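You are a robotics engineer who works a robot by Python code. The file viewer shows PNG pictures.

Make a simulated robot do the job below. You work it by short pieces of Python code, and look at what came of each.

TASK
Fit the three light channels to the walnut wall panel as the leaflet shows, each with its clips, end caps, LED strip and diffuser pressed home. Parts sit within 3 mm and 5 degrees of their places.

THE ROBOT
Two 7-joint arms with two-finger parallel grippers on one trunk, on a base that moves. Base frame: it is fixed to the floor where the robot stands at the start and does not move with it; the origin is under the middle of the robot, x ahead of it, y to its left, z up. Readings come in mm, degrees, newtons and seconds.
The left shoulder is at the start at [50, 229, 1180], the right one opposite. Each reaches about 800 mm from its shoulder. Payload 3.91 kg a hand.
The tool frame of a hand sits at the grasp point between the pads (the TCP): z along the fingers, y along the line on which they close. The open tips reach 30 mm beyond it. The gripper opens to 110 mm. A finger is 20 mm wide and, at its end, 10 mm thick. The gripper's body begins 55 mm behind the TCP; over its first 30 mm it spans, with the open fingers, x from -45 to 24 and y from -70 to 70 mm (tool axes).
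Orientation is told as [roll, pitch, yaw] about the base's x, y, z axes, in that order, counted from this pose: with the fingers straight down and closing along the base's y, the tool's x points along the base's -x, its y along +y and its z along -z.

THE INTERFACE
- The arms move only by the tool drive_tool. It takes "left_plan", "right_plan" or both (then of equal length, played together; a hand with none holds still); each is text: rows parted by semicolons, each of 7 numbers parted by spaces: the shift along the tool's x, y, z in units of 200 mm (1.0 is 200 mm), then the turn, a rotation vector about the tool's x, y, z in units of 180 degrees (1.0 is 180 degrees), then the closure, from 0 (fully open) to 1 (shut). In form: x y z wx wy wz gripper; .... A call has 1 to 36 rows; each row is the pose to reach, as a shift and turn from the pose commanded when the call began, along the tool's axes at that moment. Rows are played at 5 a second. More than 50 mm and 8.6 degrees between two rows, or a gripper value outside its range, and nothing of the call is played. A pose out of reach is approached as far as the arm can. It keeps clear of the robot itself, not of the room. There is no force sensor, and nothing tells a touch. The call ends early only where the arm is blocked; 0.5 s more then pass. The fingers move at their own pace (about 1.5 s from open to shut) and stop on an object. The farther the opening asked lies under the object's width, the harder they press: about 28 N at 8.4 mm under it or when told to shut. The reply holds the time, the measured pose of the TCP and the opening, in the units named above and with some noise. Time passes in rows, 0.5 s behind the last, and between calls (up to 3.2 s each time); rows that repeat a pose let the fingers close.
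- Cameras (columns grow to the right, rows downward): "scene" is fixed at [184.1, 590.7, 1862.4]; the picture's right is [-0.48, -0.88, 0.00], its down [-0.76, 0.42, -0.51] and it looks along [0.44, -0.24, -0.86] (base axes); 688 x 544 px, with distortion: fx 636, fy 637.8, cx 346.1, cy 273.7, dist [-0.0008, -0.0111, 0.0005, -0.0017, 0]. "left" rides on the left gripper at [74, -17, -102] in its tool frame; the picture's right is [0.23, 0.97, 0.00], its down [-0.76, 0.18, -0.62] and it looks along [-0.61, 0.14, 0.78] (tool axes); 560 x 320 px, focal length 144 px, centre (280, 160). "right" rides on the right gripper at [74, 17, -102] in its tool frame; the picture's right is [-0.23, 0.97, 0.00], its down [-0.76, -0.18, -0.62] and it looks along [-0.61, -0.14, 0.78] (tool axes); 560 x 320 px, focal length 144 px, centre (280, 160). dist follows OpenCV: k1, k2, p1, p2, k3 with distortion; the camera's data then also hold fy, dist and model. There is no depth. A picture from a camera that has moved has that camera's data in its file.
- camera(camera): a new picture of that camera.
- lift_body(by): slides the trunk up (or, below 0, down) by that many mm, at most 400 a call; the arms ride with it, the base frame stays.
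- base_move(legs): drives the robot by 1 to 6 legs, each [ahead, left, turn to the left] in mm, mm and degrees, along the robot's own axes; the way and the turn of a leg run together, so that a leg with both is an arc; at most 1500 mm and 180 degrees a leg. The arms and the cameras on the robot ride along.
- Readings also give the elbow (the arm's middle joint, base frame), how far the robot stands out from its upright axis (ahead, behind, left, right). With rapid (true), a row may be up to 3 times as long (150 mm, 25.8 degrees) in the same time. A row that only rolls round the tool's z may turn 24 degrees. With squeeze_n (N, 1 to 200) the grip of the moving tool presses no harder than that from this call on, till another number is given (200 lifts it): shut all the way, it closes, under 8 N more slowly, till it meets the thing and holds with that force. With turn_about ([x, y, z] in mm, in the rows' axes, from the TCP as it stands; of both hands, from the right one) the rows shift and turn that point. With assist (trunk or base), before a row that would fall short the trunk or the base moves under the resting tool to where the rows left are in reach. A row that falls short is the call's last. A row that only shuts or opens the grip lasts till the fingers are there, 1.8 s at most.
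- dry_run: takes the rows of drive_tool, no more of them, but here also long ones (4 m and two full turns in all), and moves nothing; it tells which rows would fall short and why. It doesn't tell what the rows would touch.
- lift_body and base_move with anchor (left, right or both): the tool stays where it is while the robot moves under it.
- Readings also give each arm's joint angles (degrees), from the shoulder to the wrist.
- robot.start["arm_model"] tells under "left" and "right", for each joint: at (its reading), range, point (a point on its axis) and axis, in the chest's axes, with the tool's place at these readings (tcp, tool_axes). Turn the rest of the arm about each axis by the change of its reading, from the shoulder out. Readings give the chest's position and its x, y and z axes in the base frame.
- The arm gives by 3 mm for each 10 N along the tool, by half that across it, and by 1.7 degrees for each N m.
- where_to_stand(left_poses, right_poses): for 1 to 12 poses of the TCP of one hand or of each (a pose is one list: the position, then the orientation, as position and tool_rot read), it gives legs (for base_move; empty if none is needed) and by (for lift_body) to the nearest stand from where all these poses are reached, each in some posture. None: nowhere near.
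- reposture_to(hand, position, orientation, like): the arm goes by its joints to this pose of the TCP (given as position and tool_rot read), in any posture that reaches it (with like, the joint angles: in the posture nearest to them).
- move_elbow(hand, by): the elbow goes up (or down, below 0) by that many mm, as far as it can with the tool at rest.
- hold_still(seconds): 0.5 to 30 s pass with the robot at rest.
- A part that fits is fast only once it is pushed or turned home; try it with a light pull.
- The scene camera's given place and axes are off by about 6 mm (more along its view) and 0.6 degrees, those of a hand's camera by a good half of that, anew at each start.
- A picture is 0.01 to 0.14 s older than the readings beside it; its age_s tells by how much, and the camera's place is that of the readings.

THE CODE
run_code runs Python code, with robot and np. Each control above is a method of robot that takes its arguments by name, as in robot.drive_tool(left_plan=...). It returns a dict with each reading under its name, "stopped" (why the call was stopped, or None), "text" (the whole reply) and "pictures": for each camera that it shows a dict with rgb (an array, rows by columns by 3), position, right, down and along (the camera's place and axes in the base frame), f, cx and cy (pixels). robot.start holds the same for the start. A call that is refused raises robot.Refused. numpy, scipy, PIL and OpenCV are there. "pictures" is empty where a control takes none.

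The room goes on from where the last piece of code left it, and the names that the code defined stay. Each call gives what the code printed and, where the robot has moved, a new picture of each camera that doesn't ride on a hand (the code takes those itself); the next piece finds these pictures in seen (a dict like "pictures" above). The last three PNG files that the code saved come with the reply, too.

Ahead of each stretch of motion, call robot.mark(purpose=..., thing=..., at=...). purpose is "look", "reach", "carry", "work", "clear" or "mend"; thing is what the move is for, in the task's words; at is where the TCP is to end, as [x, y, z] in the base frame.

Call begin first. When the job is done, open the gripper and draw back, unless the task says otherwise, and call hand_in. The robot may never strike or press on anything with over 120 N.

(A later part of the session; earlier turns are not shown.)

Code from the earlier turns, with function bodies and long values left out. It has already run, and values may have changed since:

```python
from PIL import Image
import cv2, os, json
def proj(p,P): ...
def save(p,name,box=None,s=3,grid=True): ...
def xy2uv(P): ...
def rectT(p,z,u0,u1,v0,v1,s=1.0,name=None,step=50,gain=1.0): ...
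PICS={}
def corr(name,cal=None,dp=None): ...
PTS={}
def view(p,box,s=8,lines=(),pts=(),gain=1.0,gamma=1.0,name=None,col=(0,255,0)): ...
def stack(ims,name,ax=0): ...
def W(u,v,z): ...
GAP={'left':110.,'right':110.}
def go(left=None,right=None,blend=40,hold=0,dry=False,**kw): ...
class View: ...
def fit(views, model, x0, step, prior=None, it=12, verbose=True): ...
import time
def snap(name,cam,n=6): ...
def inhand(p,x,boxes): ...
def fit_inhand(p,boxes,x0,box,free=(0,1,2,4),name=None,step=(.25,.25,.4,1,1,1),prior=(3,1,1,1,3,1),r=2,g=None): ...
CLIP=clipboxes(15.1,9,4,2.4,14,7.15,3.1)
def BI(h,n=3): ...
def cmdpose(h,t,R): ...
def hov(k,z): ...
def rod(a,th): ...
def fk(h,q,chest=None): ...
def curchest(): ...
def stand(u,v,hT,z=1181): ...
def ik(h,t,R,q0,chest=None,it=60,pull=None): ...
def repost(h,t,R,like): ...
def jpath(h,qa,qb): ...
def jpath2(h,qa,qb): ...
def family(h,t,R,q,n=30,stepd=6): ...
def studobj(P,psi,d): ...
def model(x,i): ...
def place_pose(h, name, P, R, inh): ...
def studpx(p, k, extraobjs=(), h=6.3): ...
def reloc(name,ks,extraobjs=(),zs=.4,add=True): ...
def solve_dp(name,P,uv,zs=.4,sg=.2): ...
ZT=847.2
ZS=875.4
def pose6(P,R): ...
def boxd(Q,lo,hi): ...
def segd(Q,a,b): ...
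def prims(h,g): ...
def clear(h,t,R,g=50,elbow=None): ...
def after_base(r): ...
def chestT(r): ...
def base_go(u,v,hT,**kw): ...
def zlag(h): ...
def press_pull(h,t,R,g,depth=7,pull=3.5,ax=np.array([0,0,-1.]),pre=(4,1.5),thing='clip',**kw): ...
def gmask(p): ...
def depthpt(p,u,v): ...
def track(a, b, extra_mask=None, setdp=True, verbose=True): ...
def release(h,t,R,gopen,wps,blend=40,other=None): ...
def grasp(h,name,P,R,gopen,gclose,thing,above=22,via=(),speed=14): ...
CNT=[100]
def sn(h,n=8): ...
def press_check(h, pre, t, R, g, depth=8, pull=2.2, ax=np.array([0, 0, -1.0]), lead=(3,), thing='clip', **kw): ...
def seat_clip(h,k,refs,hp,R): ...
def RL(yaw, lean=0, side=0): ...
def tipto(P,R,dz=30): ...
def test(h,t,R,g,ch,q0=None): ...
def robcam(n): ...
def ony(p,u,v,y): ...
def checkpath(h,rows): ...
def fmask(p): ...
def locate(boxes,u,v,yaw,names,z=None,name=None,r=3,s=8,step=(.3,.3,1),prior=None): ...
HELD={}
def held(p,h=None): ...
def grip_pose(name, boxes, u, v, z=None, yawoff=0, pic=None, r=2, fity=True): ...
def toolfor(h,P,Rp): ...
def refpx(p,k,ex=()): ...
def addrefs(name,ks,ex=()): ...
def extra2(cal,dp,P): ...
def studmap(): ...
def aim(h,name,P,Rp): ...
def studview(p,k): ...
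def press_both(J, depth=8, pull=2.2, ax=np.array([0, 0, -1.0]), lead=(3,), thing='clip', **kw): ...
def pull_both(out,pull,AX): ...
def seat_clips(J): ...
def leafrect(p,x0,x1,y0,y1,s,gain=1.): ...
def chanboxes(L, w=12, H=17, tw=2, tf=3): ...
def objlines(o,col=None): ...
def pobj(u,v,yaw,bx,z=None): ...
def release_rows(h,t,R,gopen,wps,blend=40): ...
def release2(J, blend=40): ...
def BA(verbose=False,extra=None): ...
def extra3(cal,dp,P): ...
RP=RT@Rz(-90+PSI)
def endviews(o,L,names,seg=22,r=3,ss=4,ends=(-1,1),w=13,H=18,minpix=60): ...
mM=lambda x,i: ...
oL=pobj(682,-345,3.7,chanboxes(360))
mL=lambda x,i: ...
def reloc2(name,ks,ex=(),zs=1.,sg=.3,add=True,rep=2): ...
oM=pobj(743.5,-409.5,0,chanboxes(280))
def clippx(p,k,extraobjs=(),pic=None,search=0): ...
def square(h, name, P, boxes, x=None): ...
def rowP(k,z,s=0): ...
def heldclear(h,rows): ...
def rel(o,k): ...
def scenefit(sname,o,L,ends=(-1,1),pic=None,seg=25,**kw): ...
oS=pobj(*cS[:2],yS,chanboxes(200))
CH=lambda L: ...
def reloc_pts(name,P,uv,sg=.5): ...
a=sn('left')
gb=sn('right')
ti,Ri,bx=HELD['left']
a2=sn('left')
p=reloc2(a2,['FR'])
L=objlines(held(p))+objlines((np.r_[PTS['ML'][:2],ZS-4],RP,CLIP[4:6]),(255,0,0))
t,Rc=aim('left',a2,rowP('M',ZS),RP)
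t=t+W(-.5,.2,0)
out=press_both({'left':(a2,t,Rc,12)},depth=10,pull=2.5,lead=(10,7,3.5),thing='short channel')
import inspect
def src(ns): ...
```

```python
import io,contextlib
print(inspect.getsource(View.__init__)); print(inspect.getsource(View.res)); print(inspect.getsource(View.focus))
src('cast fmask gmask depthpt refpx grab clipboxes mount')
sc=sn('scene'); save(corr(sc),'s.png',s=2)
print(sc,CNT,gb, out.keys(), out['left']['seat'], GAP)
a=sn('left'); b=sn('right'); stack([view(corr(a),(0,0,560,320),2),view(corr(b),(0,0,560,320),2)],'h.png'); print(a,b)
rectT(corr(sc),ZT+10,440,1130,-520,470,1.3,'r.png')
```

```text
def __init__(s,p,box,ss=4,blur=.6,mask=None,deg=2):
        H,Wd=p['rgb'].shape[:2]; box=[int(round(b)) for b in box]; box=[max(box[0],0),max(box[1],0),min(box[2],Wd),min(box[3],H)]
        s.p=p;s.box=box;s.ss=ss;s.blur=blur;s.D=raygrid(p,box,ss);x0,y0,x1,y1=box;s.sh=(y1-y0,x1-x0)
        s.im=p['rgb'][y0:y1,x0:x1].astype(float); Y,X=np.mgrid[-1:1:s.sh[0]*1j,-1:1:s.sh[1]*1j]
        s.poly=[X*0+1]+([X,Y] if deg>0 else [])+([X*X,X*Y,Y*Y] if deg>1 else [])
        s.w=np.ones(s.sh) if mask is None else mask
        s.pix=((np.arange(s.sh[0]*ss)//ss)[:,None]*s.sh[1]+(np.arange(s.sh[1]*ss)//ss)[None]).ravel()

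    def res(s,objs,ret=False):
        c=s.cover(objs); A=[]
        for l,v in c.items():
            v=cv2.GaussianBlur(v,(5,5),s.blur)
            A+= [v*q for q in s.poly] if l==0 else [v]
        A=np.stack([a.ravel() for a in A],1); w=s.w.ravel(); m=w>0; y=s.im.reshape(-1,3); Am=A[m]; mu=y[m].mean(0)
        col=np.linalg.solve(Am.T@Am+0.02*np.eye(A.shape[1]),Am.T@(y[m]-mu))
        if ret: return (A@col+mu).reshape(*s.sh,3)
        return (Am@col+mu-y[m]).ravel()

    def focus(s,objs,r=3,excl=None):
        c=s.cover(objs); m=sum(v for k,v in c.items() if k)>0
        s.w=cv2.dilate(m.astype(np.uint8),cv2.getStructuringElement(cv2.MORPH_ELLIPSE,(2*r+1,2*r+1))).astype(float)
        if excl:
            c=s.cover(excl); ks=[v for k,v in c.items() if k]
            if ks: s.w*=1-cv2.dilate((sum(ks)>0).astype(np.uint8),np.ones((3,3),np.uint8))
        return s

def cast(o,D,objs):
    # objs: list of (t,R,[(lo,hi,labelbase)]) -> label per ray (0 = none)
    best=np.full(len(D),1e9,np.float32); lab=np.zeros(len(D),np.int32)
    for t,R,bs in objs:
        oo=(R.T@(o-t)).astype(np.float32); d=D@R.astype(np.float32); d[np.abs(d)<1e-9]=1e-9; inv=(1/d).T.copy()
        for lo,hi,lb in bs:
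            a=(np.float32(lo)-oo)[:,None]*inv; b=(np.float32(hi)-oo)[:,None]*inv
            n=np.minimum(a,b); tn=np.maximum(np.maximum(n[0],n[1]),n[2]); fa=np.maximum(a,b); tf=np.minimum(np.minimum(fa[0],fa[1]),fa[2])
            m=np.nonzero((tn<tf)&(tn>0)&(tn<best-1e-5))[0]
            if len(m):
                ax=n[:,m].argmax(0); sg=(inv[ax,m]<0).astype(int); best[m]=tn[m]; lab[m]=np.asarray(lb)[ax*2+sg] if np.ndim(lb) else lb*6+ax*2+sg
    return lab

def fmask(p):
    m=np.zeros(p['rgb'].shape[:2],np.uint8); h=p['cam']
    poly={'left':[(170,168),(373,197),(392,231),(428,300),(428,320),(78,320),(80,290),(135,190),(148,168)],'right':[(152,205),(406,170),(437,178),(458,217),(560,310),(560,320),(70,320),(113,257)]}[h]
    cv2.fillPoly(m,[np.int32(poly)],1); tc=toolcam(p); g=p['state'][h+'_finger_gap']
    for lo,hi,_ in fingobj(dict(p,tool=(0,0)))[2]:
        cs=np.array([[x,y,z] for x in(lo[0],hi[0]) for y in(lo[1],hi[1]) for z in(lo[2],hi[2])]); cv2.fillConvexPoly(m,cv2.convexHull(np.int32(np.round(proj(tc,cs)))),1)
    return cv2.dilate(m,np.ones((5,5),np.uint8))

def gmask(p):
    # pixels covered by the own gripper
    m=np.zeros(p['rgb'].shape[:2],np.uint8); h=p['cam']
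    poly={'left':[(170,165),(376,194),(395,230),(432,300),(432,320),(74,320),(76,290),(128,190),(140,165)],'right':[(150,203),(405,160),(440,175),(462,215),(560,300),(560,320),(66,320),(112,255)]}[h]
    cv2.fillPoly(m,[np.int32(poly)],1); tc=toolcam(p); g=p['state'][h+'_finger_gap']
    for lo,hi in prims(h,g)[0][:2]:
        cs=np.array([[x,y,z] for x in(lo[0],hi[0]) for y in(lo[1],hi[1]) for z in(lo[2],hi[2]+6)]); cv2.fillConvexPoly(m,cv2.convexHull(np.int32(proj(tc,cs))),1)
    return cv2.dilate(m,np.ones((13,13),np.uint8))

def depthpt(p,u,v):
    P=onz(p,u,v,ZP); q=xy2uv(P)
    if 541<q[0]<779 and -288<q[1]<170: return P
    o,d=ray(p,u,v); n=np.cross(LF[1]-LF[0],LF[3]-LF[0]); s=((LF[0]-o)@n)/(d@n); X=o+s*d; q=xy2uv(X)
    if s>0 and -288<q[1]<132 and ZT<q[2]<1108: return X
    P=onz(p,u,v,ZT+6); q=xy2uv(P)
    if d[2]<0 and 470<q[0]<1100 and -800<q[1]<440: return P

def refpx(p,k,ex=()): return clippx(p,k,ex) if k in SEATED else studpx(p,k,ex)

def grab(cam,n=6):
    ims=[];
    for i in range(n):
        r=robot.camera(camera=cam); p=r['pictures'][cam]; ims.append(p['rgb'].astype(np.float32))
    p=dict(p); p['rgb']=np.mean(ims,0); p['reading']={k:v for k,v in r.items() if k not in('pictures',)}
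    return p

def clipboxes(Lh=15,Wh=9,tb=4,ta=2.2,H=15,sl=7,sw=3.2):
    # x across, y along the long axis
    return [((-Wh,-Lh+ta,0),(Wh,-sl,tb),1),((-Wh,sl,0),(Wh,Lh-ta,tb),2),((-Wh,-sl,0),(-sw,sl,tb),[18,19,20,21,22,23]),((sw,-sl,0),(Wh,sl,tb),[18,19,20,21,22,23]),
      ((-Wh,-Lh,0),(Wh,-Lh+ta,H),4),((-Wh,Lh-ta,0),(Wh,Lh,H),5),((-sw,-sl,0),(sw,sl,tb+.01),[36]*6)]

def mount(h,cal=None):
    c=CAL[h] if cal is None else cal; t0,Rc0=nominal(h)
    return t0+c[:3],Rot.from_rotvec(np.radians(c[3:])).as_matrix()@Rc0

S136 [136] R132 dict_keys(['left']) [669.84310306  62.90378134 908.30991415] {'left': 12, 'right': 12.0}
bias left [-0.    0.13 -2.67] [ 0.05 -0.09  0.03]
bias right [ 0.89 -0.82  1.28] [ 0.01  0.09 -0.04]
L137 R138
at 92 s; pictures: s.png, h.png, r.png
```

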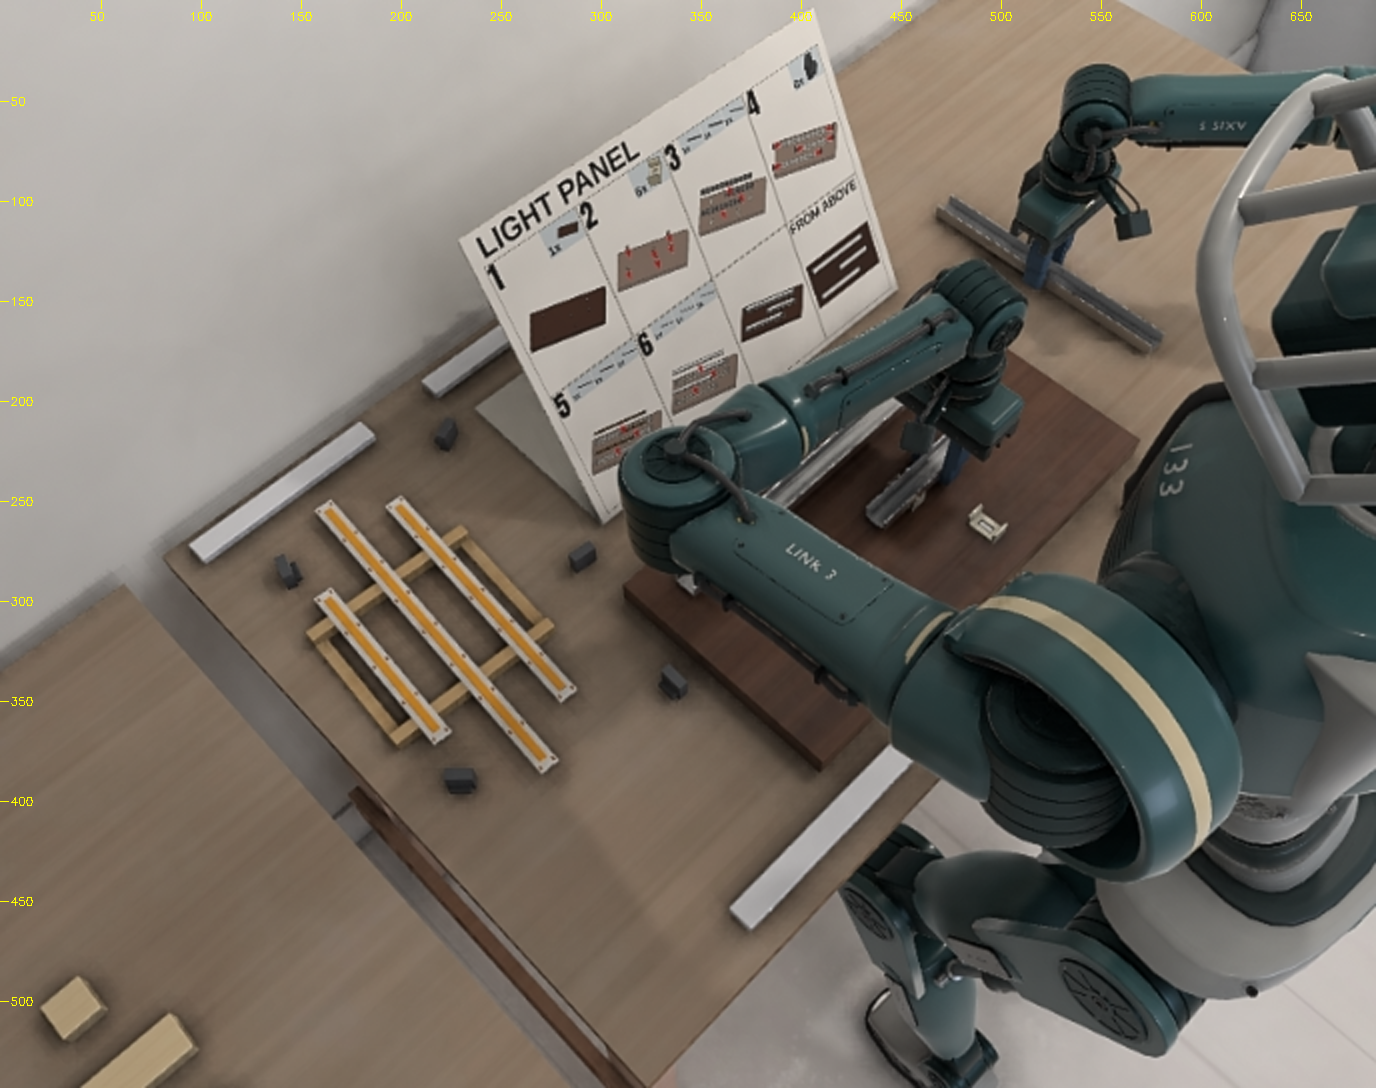

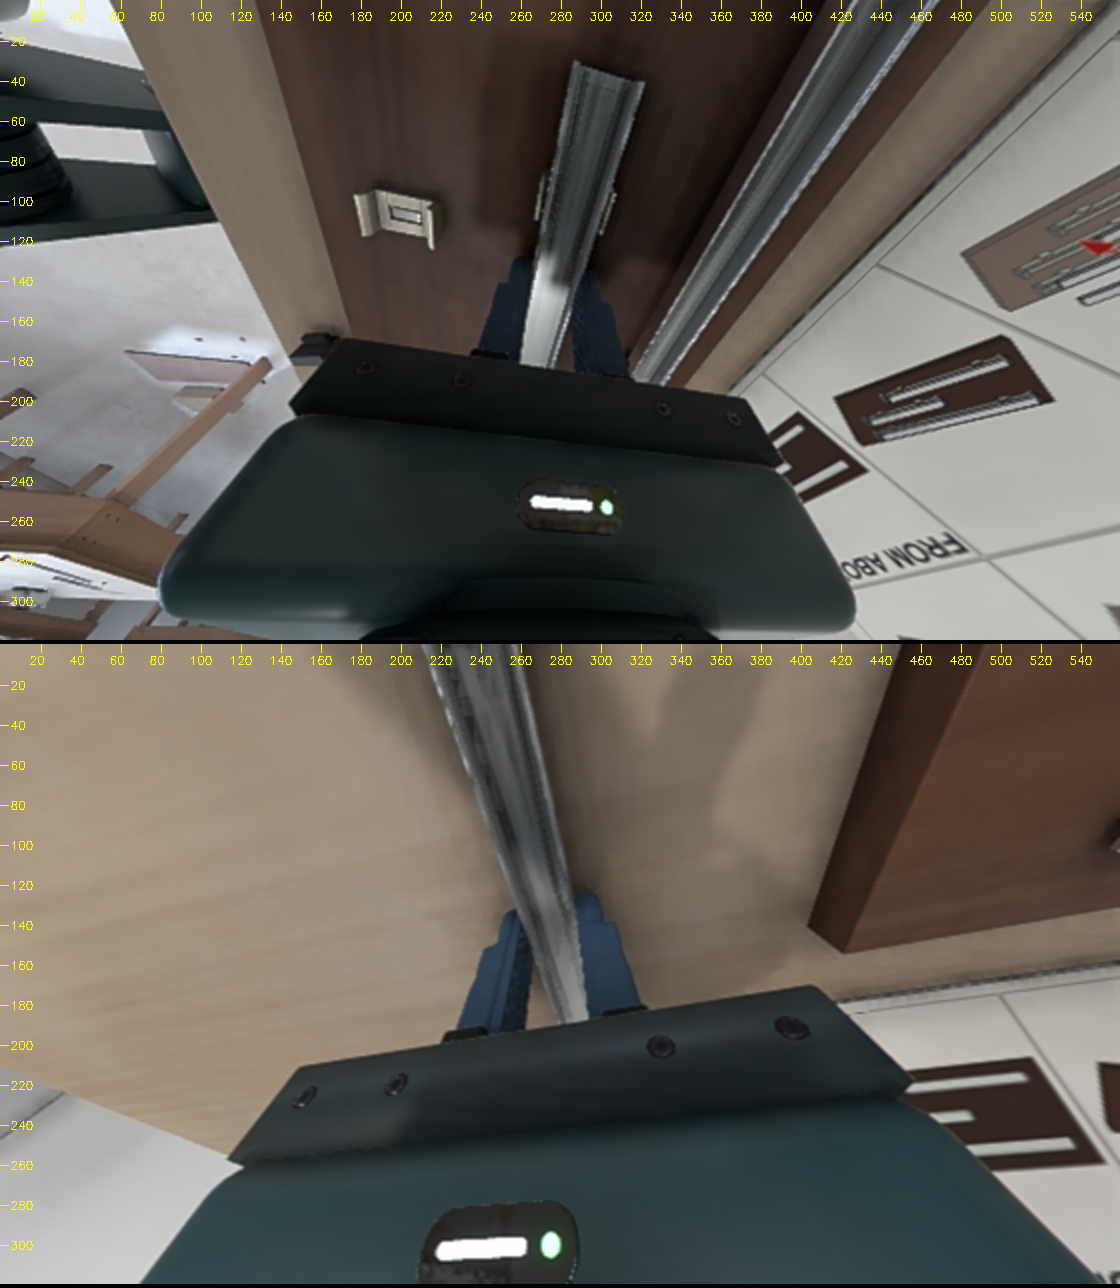

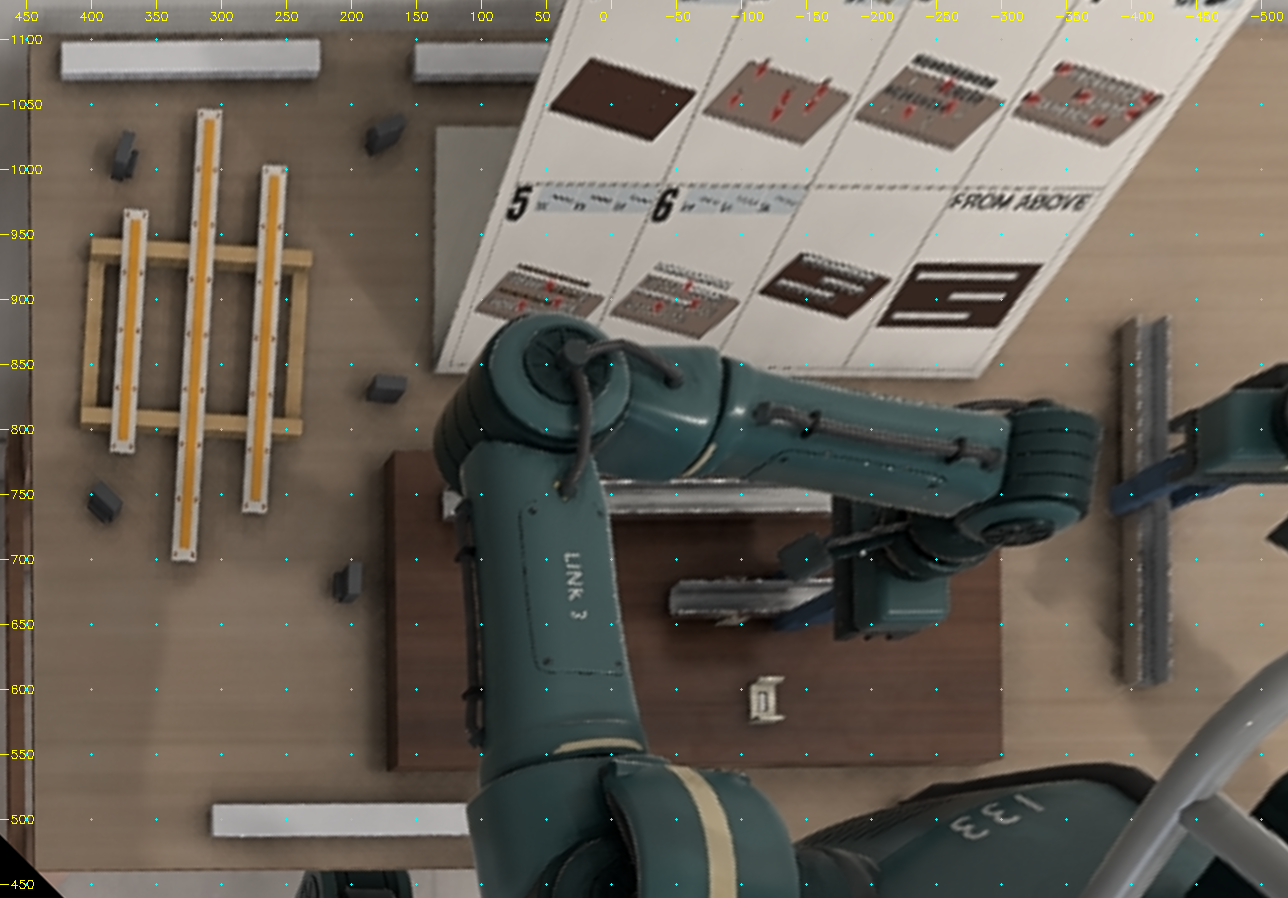

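```python
CAPS0={'a':(505,-235),'b':(681,201),'c':(742,388),'d':(830,171),'e':(1025,175),'f':(1008,374)}
def bestviews(P,n=6,rad=16):
    L=[]
    for nm,p0 in PICS.items():
        if 'cam' not in p0 or p0['cam']=='scene': continue
        try: p=corr(nm)
        except Exception as e: continue
        z=(P-p['position'])@p['along']
        if z<30: continue
        q=proj(p,P); 
        if not(12<q[0]<548 and 10<q[1]<310): continue
        if fmask(p)[int(q[1]),int(q[0])]: continue
        L.append((round(z),nm,np.round(q).astype(int).tolist(),np.round(xy2uv(np.array(p['position'])-P)).astype(int).tolist()))
    return sorted(L)[:n]
for k,(u,v) in CAPS0.items():
    print(k); 
    for l in bestviews(W(u,v,ZT+10),16): print('  ',l)
```

```text
a
   (181, 'R3', [106, 192], [-73, 251, 118])
   (193, 'R10', [130, 62], [197, 22, 234])
   (198, 'R2', [119, 165], [-75, 242, 154])
   (203, 'R7', [176, 180], [174, 114, 144])
   (203, 'R8', [176, 180], [174, 114, 144])
   (204, 'R9', [176, 179], [175, 114, 143])
   (205, 'R6', [176, 178], [175, 113, 146])
   (212, 'R113', [134, 204], [249, 91, 158])
   (214, 'R115', [135, 203], [250, 92, 158])
   (219, 'R111', [139, 200], [248, 94, 164])
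   (225, 'R4', [186, 168], [173, 114, 172])
   (225, 'R5', [185, 167], [174, 113, 171])
   (237, 'L131', [169, 165], [141, 193, 180])
   (238, 'R109', [148, 183], [250, 82, 190])
   (319, 'L5', [58, 173], [-22, 538, 234])
   (367, 'R1', [186, 124], [-98, 265, 346])
b
   (116, 'L10', [426, 30], [-112, -36, 155])
   (116, 'L11', [426, 31], [-112, -36, 155])
   (116, 'L9', [426, 30], [-113, -36, 155])
   (119, 'L8', [422, 31], [-113, -37, 159])
   (122, 'L7', [418, 35], [-112, -34, 161])
   (124, 'L106', [33, 98], [206, 90, 115])
   (137, 'L6', [403, 31], [-112, -36, 183])
   (168, 'L104', [94, 95], [210, 104, 160])
   (299, 'L123', [314, 147], [-69, 168, 249])
   (299, 'L7b', [314, 147], [-69, 168, 249])
   (321, 'L5', [270, 172], [-198, 102, 234])
   (443, 'L1', [206, 121], [-230, 179, 421])
   (530, 'L0', [253, 157], [-318, 112, 421])
c
   (97, 'L129', [466, 27], [-125, -6, 131])
   (181, 'L7b', [381, 22], [-130, -19, 249])
   (182, 'L123', [381, 22], [-130, -19, 249])
   (255, 'L12', [301, 129], [-103, 68, 233])
   (260, 'R2', [524, 200], [-312, -381, 154])
   (313, 'L5', [361, 168], [-259, -85, 234])
   (426, 'R1', [423, 152], [-335, -358, 346])
   (436, 'R0', [478, 155], [-517, -401, 346])
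   (507, 'L1', [263, 148], [-291, -8, 421])
   (564, 'L0', [303, 167], [-379, -75, 421])
d
   (125, 'L112', [404, 76], [-113, 22, 139])
   (125, 'L114', [404, 76], [-112, 21, 140])
   (129, 'L110', [400, 75], [-110, 22, 146])
   (146, 'L108', [391, 68], [-115, 22, 171])
   (156, 'L10', [515, 110], [-261, -6, 155])
   (156, 'L11', [515, 110], [-261, -6, 155])
   (156, 'L9', [515, 110], [-262, -6, 155])
   (160, 'L106', [217, 145], [57, 120, 115])
   (160, 'L8', [510, 109], [-262, -7, 159])
   (163, 'L7', [505, 111], [-261, -4, 161])
   (178, 'L6', [486, 101], [-261, -6, 183])
   (202, 'L104', [228, 133], [61, 134, 160])
   (231, 'L129', [417, 209], [-213, 211, 131])
   (317, 'L123', [380, 157], [-218, 198, 249])
   (317, 'L7b', [380, 157], [-218, 198, 249])
e
   (136, 'L118', [332, 125], [-4, 87, 121])
   (174, 'L108', [532, 109], [-310, 18, 171])
   (175, 'L106', [382, 164], [-138, 116, 115])
   (182, 'L116', [335, 121], [-17, 112, 166])
   (214, 'L104', [361, 148], [-134, 130, 160])
   (225, 'L129', [545, 205], [-408, 207, 131])
   (313, 'L123', [471, 154], [-413, 194, 249])
   (313, 'L7b', [471, 154], [-413, 194, 249])
   (392, 'R117', [489, 198], [-412, -510, 236])
f
   (368, 'L12', [372, 193], [-369, 82, 233])
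   (585, 'R0', [456, 202], [-783, -387, 346])
at 92 s; pictures: none, as the robot has not moved
```

```python
def crop(nm,P,r=22,s=10,lines=(),gain=1.6,gamma=.8):
    p=corr(nm); q=proj(p,P); im=view(p,(q[0]-r,q[1]-r,q[0]+r,q[1]+r),s,lines,gain=gain,gamma=gamma); cv2.putText(im,nm,(30,im.shape[0]-8),0,.6,(0,255,255),2); return im
def grid(ims,name,nc=4):
    h=max(i.shape[0] for i in ims); w=max(i.shape[1] for i in ims)
    ims=[np.pad(i,[(0,h-i.shape[0]+3),(0,w-i.shape[1]+3),(0,0)]) for i in ims]
    while len(ims)%nc: ims.append(np.zeros_like(ims[0]))
    Image.fromarray(np.concatenate([np.concatenate(ims[i:i+nc],1) for i in range(0,len(ims),nc)],0)).save(name)
V=[('b','L10'),('b','L6'),('b','L106'),('b','L104'),('c','L129'),('c','L123'),('d','L112'),('d','L106'),('e','L118'),('e','L116'),('a','R3'),('a','R10')]
grid([crop(n,W(*CAPS0[k],ZT+10),26,7) for k,n in V],'caps.png')
grid([crop(sc,W(*CAPS0[k],ZT+10),14,14) for k in 'bcdef'],'caps2.png',3)
# leaflet picture of the cap
best=[]
view(corr(sc),(370,10,440,100),12,name='lf.png');
```

```text
at 92 s; pictures: caps.png, caps2.png, lf.png
```

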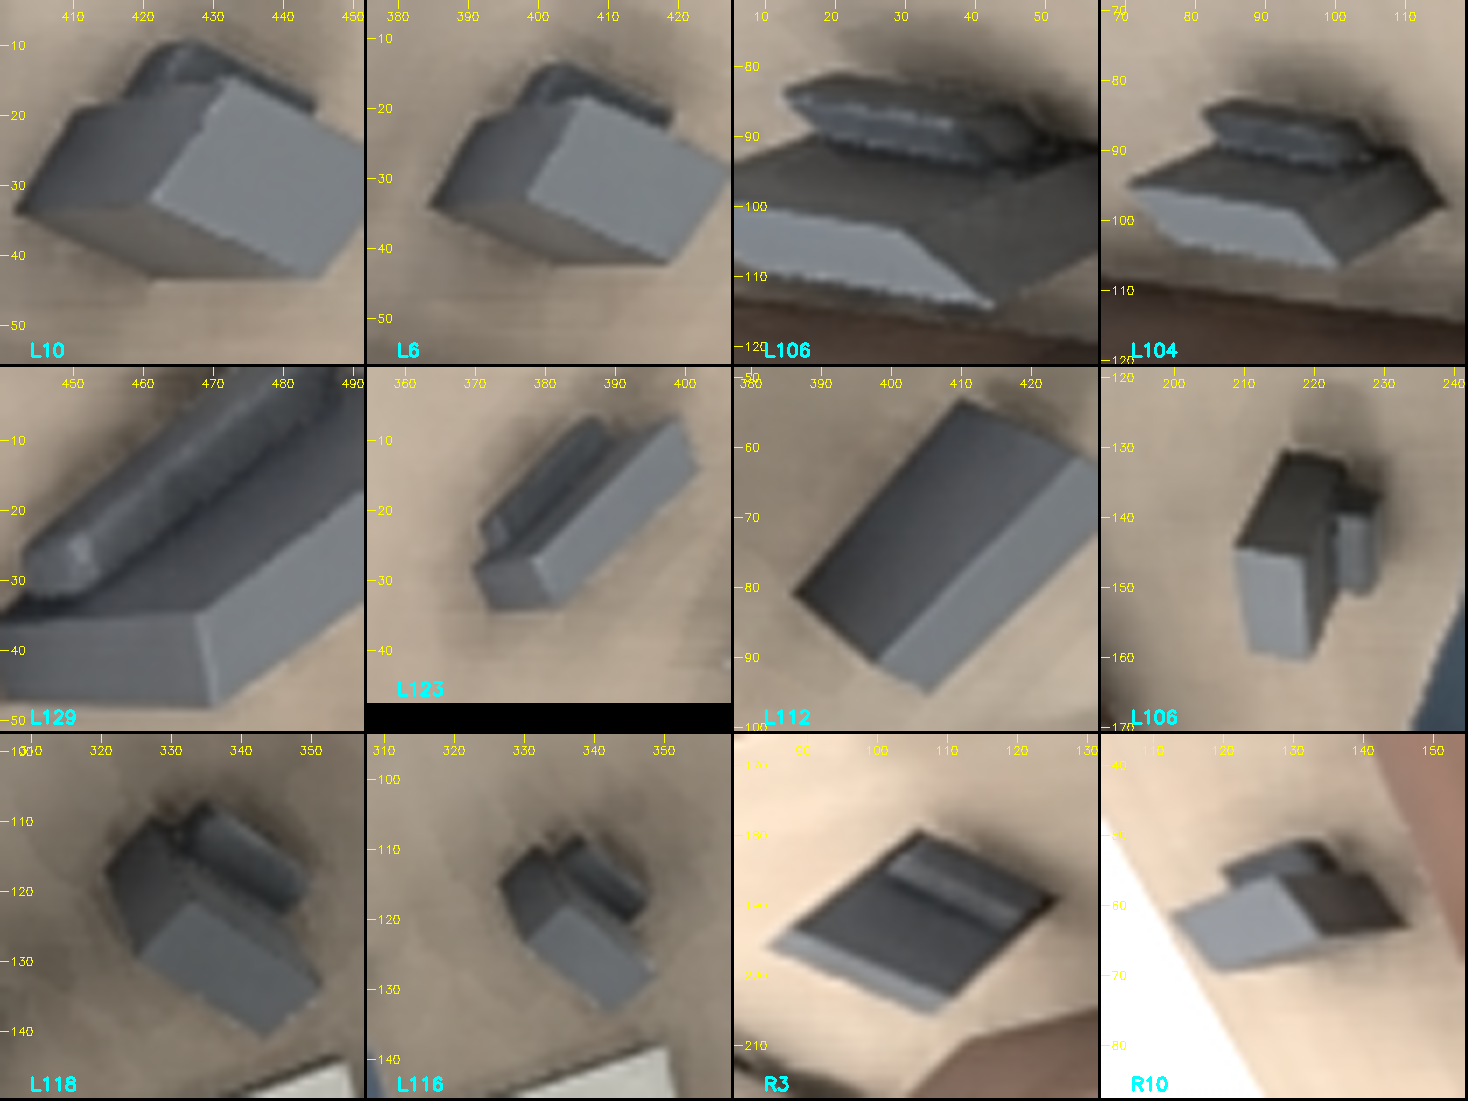

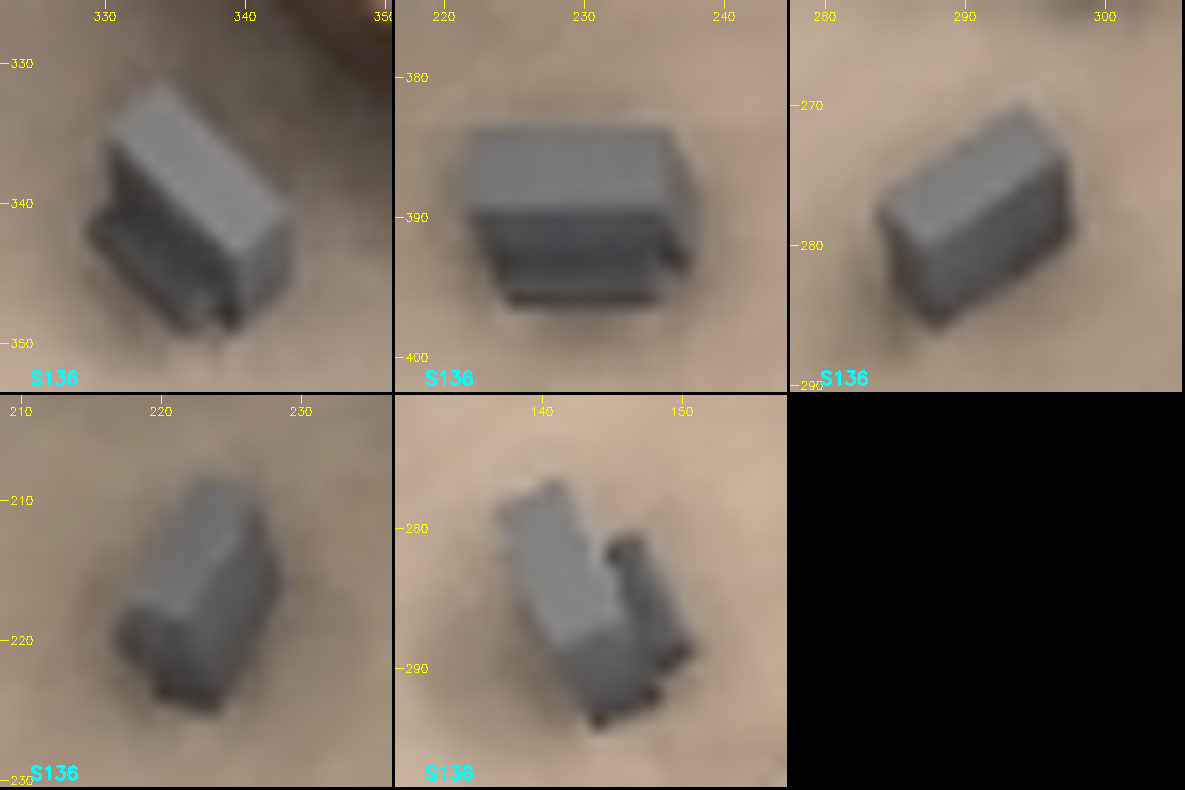

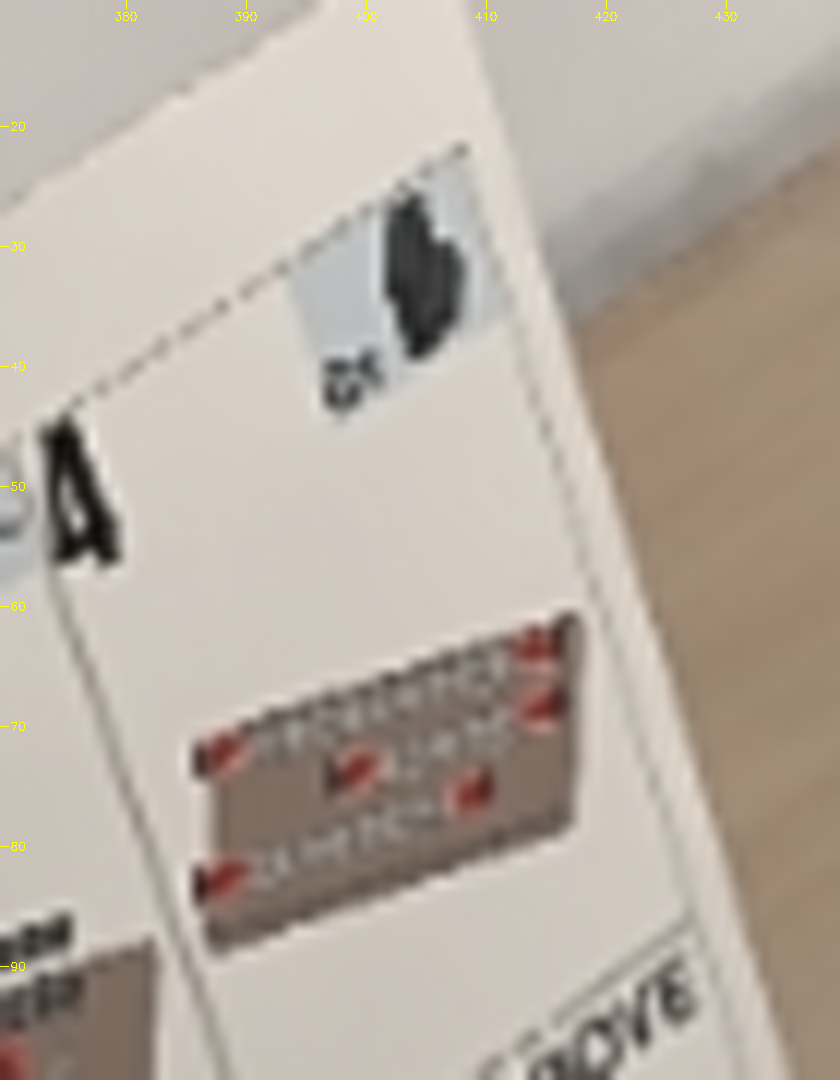

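```python
def capboxes(T=10,w=12,H=20,Lp=6,wp=9.5,z0=2.5,z1=8): return [((-T,-w,0),(0,w,H),1),((0,-wp,z0),(Lp,wp,z1),2)]
YAW0={'a':100,'b':90,'c':122,'d':0,'e':38,'f':-103}
def loc0(k,n,bx,x0=None,r=5):
    u,v=CAPS0[k]; y=YAW0[k]; x0=[u+2*np.cos(np.radians(y)),v+2*np.sin(np.radians(y)),y] if x0 is None else x0
    with contextlib.redirect_stdout(io.StringIO()):
        x=locate(bx,*x0,[n],r=r+3,step=(.6,.6,2)); x=locate(bx,*x,[n],r=3)
    return x
t0=time.time()
V2=V+[(k,sc) for k in 'bcdef']
XS={(k,n):loc0(k,n,capboxes()) for k,n in V2}
for kk,x in XS.items(): print(kk,np.round(x,1))
print(time.time()-t0)
grid([crop(n,W(*XS[k,n][:2],ZT+10),30 if n[0]!='S' else 15,6 if n[0]!='S' else 12,objlines(pobj(*XS[k,n],capboxes()))) for k,n in V2],'caps.png',5)
```

```text
('b', 'L10') [681.8 206.   88.5]
('b', 'L6') [682.9 206.5  88.2]
('b', 'L106') [679.7 202.9  85.9]
('b', 'L104') [682.  205.1  89.7]
('c', 'L129') [744.7 392.2 135.5]
('c', 'L123') [742.4 391.6 134.7]
('d', 'L112') [837.  172.1  -7.5]
('d', 'L106') [835.4 169.9  -8.4]
('e', 'L118') [1031.2  175.9   28.8]
('e', 'L116') [1028.4  179.9   71.7]
('a', 'R3') [ 503.6 -228.6  102.4]
('a', 'R10') [ 503.9 -230.1  104.8]
('b', 'S136') [681.8 205.9  86.7]
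('c', 'S136') [740.8 392.2 135.3]
('d', 'S136') [835.6 173.3  -4.6]
('e', 'S136') [1030.5  176.6   27.7]
('f', 'S136') [1008.   371.2 -107.7]
8.698768854141235
at 92 s; pictures: caps.png
```

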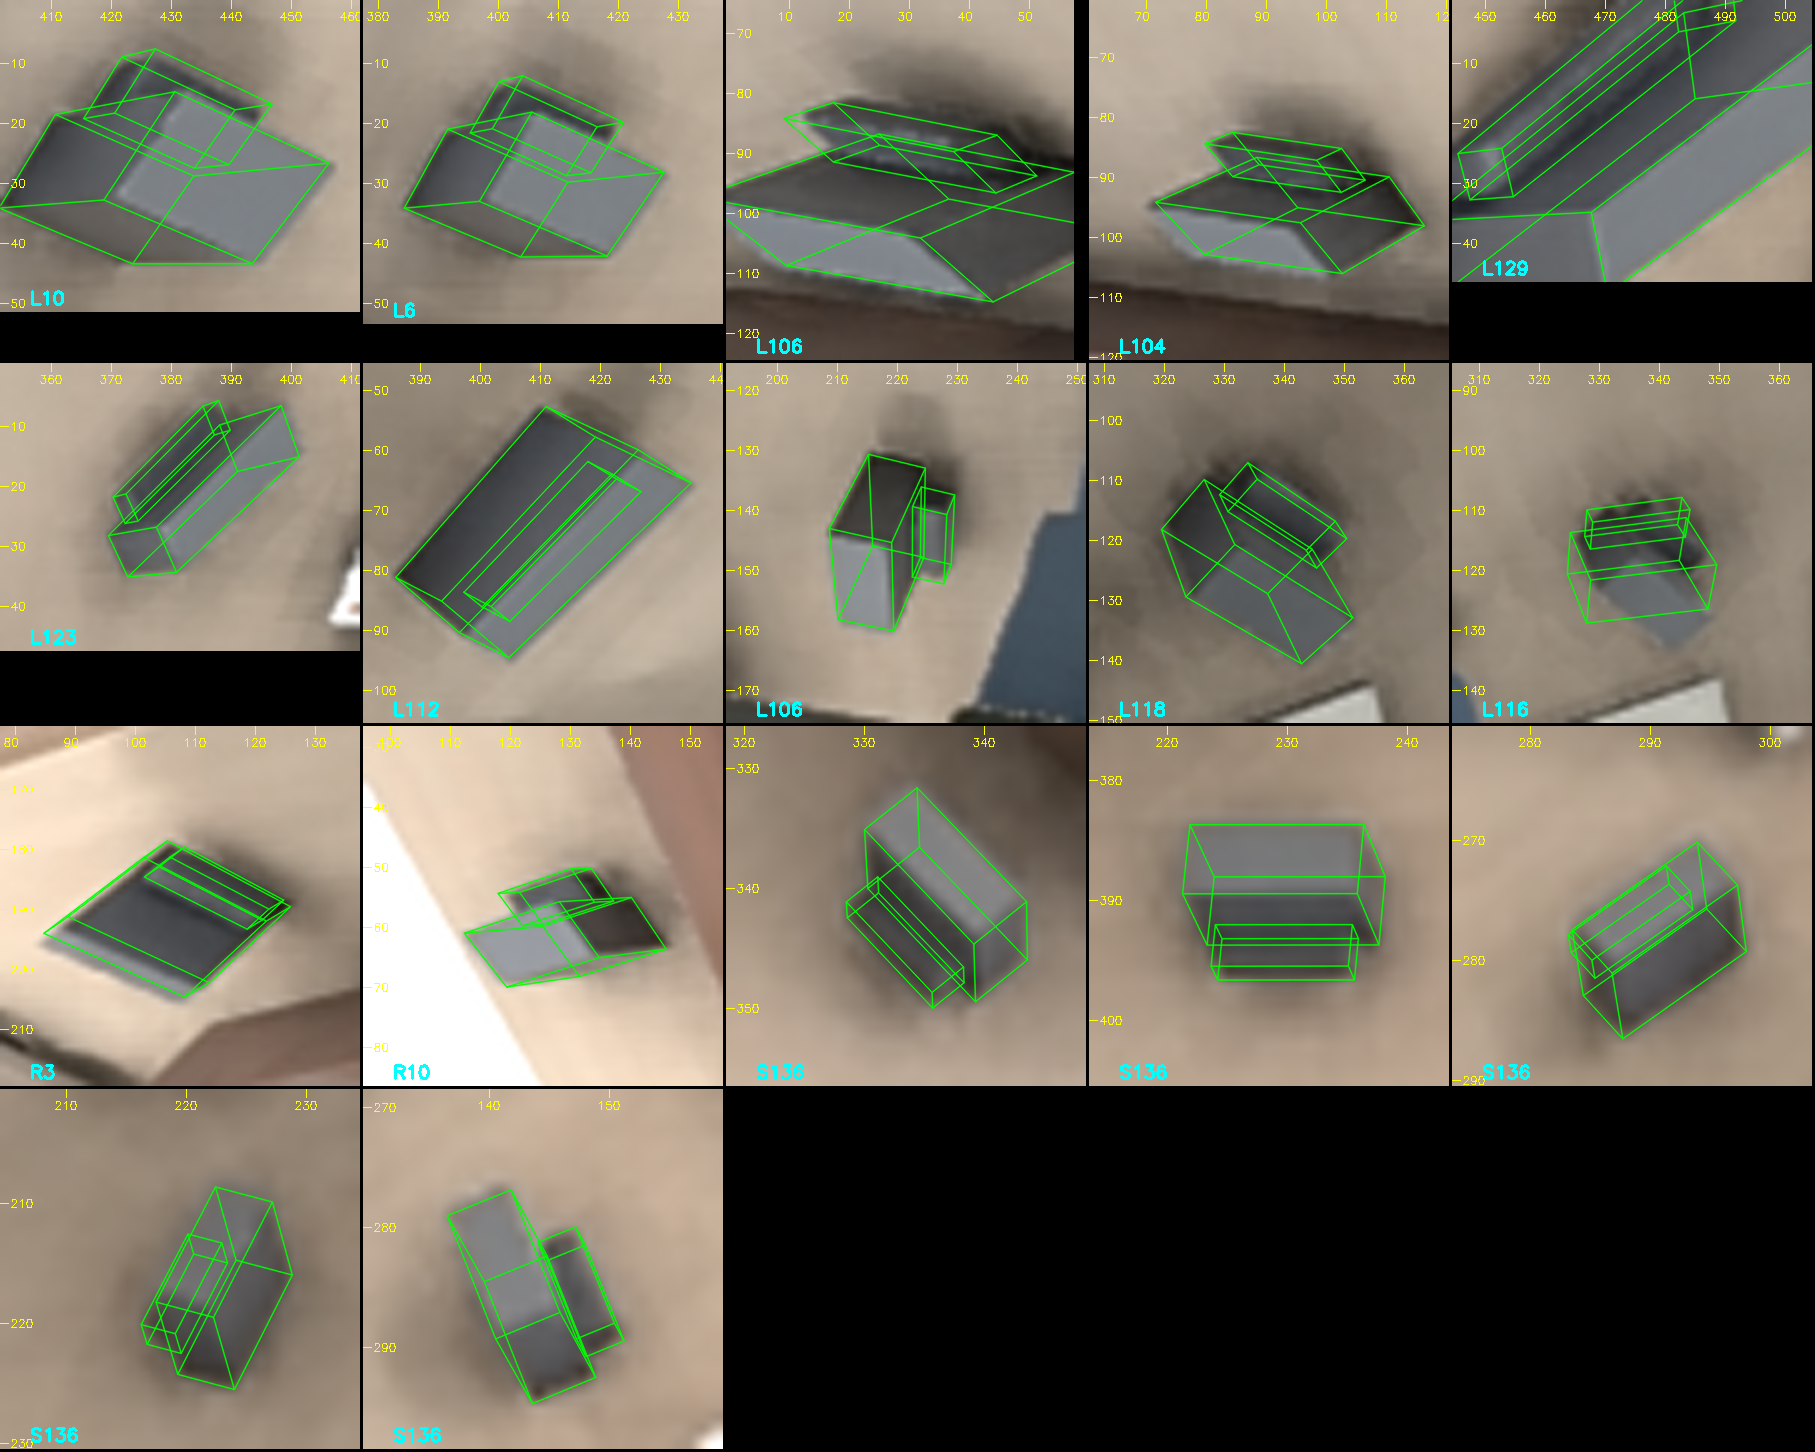

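```python
XS['e','L116']=XS['e','L118'].copy()
def capview(n,o,r=3,ss=4):
    p=corr(n); cs=np.array([o[0]+o[1]@np.array([a,b,c]) for lo,hi,_ in o[2] for a in(lo[0],hi[0]) for b in(lo[1],hi[1]) for c in(lo[2],hi[2])]); q=proj(p,cs)
    v=View(p,(*(q.min(0)-7),*(q.max(0)+8)),ss).focus([o],r)
    if p['cam']!='scene': v.w*=1-fmask(p)[v.box[1]:v.box[3],v.box[0]:v.box[2]]
    return v
dims=np.array([10,12,20,6,9.5,2.5,8.])
keys=[kk for kk in V2 if kk[1]!='L129']
for rep in range(3):
    for kk in keys:
        with contextlib.redirect_stdout(io.StringIO()): XS[kk]=locate(capboxes(*dims),*XS[kk],[kk[1]],r=3)
    vs=[capview(n,pobj(*XS[k,n],capboxes(*dims))) for k,n in keys]
    dims=fit(vs,lambda x,i:[pobj(*XS[keys[i]],capboxes(*x))],dims,[.2]*7,it=4)
grid([crop(n,W(*XS[k,n][:2],ZT+10),30 if n[0]!='S' else 15,6 if n[0]!='S' else 12,objlines(pobj(*XS[k,n],capboxes(*dims)))) for k,n in V2[:12]],'caps.png',4)
for kk,x in XS.items(): print(kk,np.round(x,1))
```

```text
fit [ 9.9  12.02 20.8   5.72  9.09  0.93  6.95] rms 6.21 it 3
fit [ 9.95 12.06 21.11  5.71  9.07  0.5   6.9 ] rms 5.82 it 3
fit [ 9.97 12.07 21.27  5.69  9.09  0.51  7.05] rms 5.81 it 1
('b', 'L10') [681.9 206.   88.1]
('b', 'L6') [682.8 206.4  87.8]
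('b', 'L106') [680.7 203.9  89.1]
('b', 'L104') [681.2 204.9  90. ]
('c', 'L129') [744.7 392.2 135.5]
('c', 'L123') [742.3 391.7 134.6]
('d', 'L112') [836.4 172.3  -7.4]
('d', 'L106') [835.7 170.2  -8.6]
('e', 'L118') [1031.3  176.    26.9]
('e', 'L116') [1031.5  175.3   24.9]
('a', 'R3') [ 504.2 -230.2  102.2]
('a', 'R10') [ 504.  -229.9  105.1]
('b', 'S136') [681.8 206.1  86.6]
('c', 'S136') [740.7 392.4 135.7]
('d', 'S136') [835.1 173.4  -4.9]
('e', 'S136') [1030.2  176.7   29. ]
('f', 'S136') [1008.2  371.2 -106.1]
at 92 s; pictures: caps.png
```

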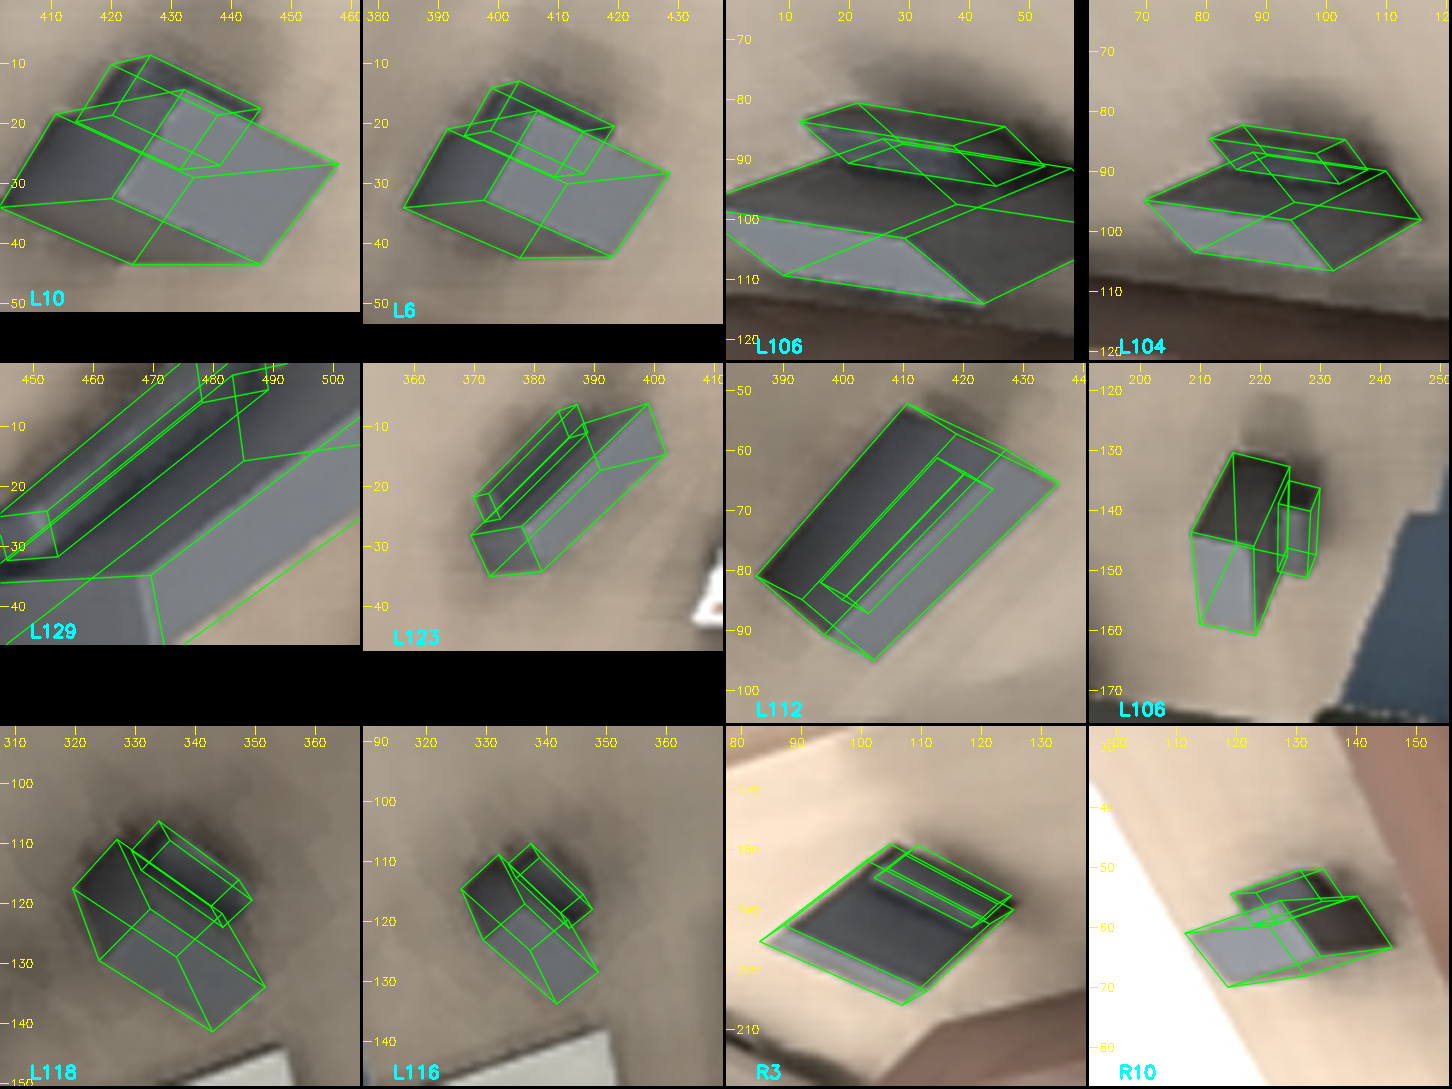

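```python
ims=[view(corr('L106'),(0,70,70,120),12,gain=2.2,gamma=.8),view(corr('L129'),(430,0,510,50),12,gain=2.,gamma=.8),view(corr('L104'),(60,72,125,112),12,gain=2.2,gamma=.8),view(corr('R3'),(78,172,135,212),12,gain=1.6,gamma=.8)]
grid(ims,'caps.png',2)
for nm,P in [('B left',rowP('B',ZS+8,180)),('B right',rowP('B',ZS+8,-180)),('M left',rowP('M',ZS+8,100))]:
    print(nm); 
    for l in [l for l in bestviews(P,100) if l[1][1:].isdigit() and int(l[1][1:])>123][:8]: print('  ',l)
print(oL[0],oM[0],oS[0]); print(xy2uv(oL[0]),xy2uv(oM[0]),xy2uv(oS[0]))
for o,L_ in((oL,360),(oM,280),(oS,200)):
    for e in(-1,1):
        P=o[0]+o[1]@[e*L_/2,0,8]; print(L_,e,np.round(xy2uv(P)),o[1]@[e,0,0]); 
        for l in bestviews(P,100):
            d=W(*l[3]); 
            if d@(o[1]@[e,0,0])>40 and l[0]<330: print('    ',l)
```

```text
B left
B right
   (135, 'R130', [471, 71], [-59, -172, 156])
M left
   (99, 'L134', [302, 36], [-14, -8, 130])
   (99, 'L135', [302, 36], [-14, -8, 130])
   (99, 'L137', [303, 34], [-14, -10, 131])
   (112, 'L133', [299, 38], [-15, -7, 146])
   (118, 'L131', [299, 37], [-15, -8, 154])
   (136, 'R127', [196, 148], [93, 56, 116])
   (136, 'R128', [196, 148], [93, 56, 116])
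   (148, 'R126', [203, 139], [92, 57, 130])
[ 750.16935682 -146.27007929  847.2       ] [ 826.90783935 -191.58790468  847.2       ] [505.77375068 442.98496096 847.2       ]
[ 682.  -345.   847.2] [ 743.5 -409.5  847.2] [607.28065816 288.53589852 847.2       ]
360 -1 [ 502. -357.  855.] [-0.94264149 -0.33380686  0.        ]
     (203, 'R3', [42, 207], [-71, 372, 120])
     (214, 'R2', [51, 177], [-73, 364, 156])
360 1 [ 862. -333.  855.] [0.94264149 0.33380686 0.        ]
     (161, 'R107', [213, 178], [112, -34, 135])
280 -1 [ 604. -410.  855.] [-0.96221799 -0.27228025  0.        ]
     (273, 'R3', [92, 241], [-172, 425, 120])
     (282, 'R2', [92, 217], [-174, 416, 156])
280 1 [ 884. -410.  855.] [0.96221799 0.27228025 0.        ]
     (201, 'R105', [281, 172], [88, 39, 178])
200 -1 [633. 385. 855.] [-0.01854176  0.99982809  0.        ]
     (134, 'L13', [225, 113], [6, 70, 132])
     (215, 'L12', [247, 88], [6, 70, 235])
200 1 [582. 192. 855.] [ 0.01854176 -0.99982809  0.        ]
     (152, 'R3', [482, 157], [-150, -176, 120])
     (190, 'R2', [441, 149], [-152, -185, 156])
at 92 s; pictures: caps.png
```

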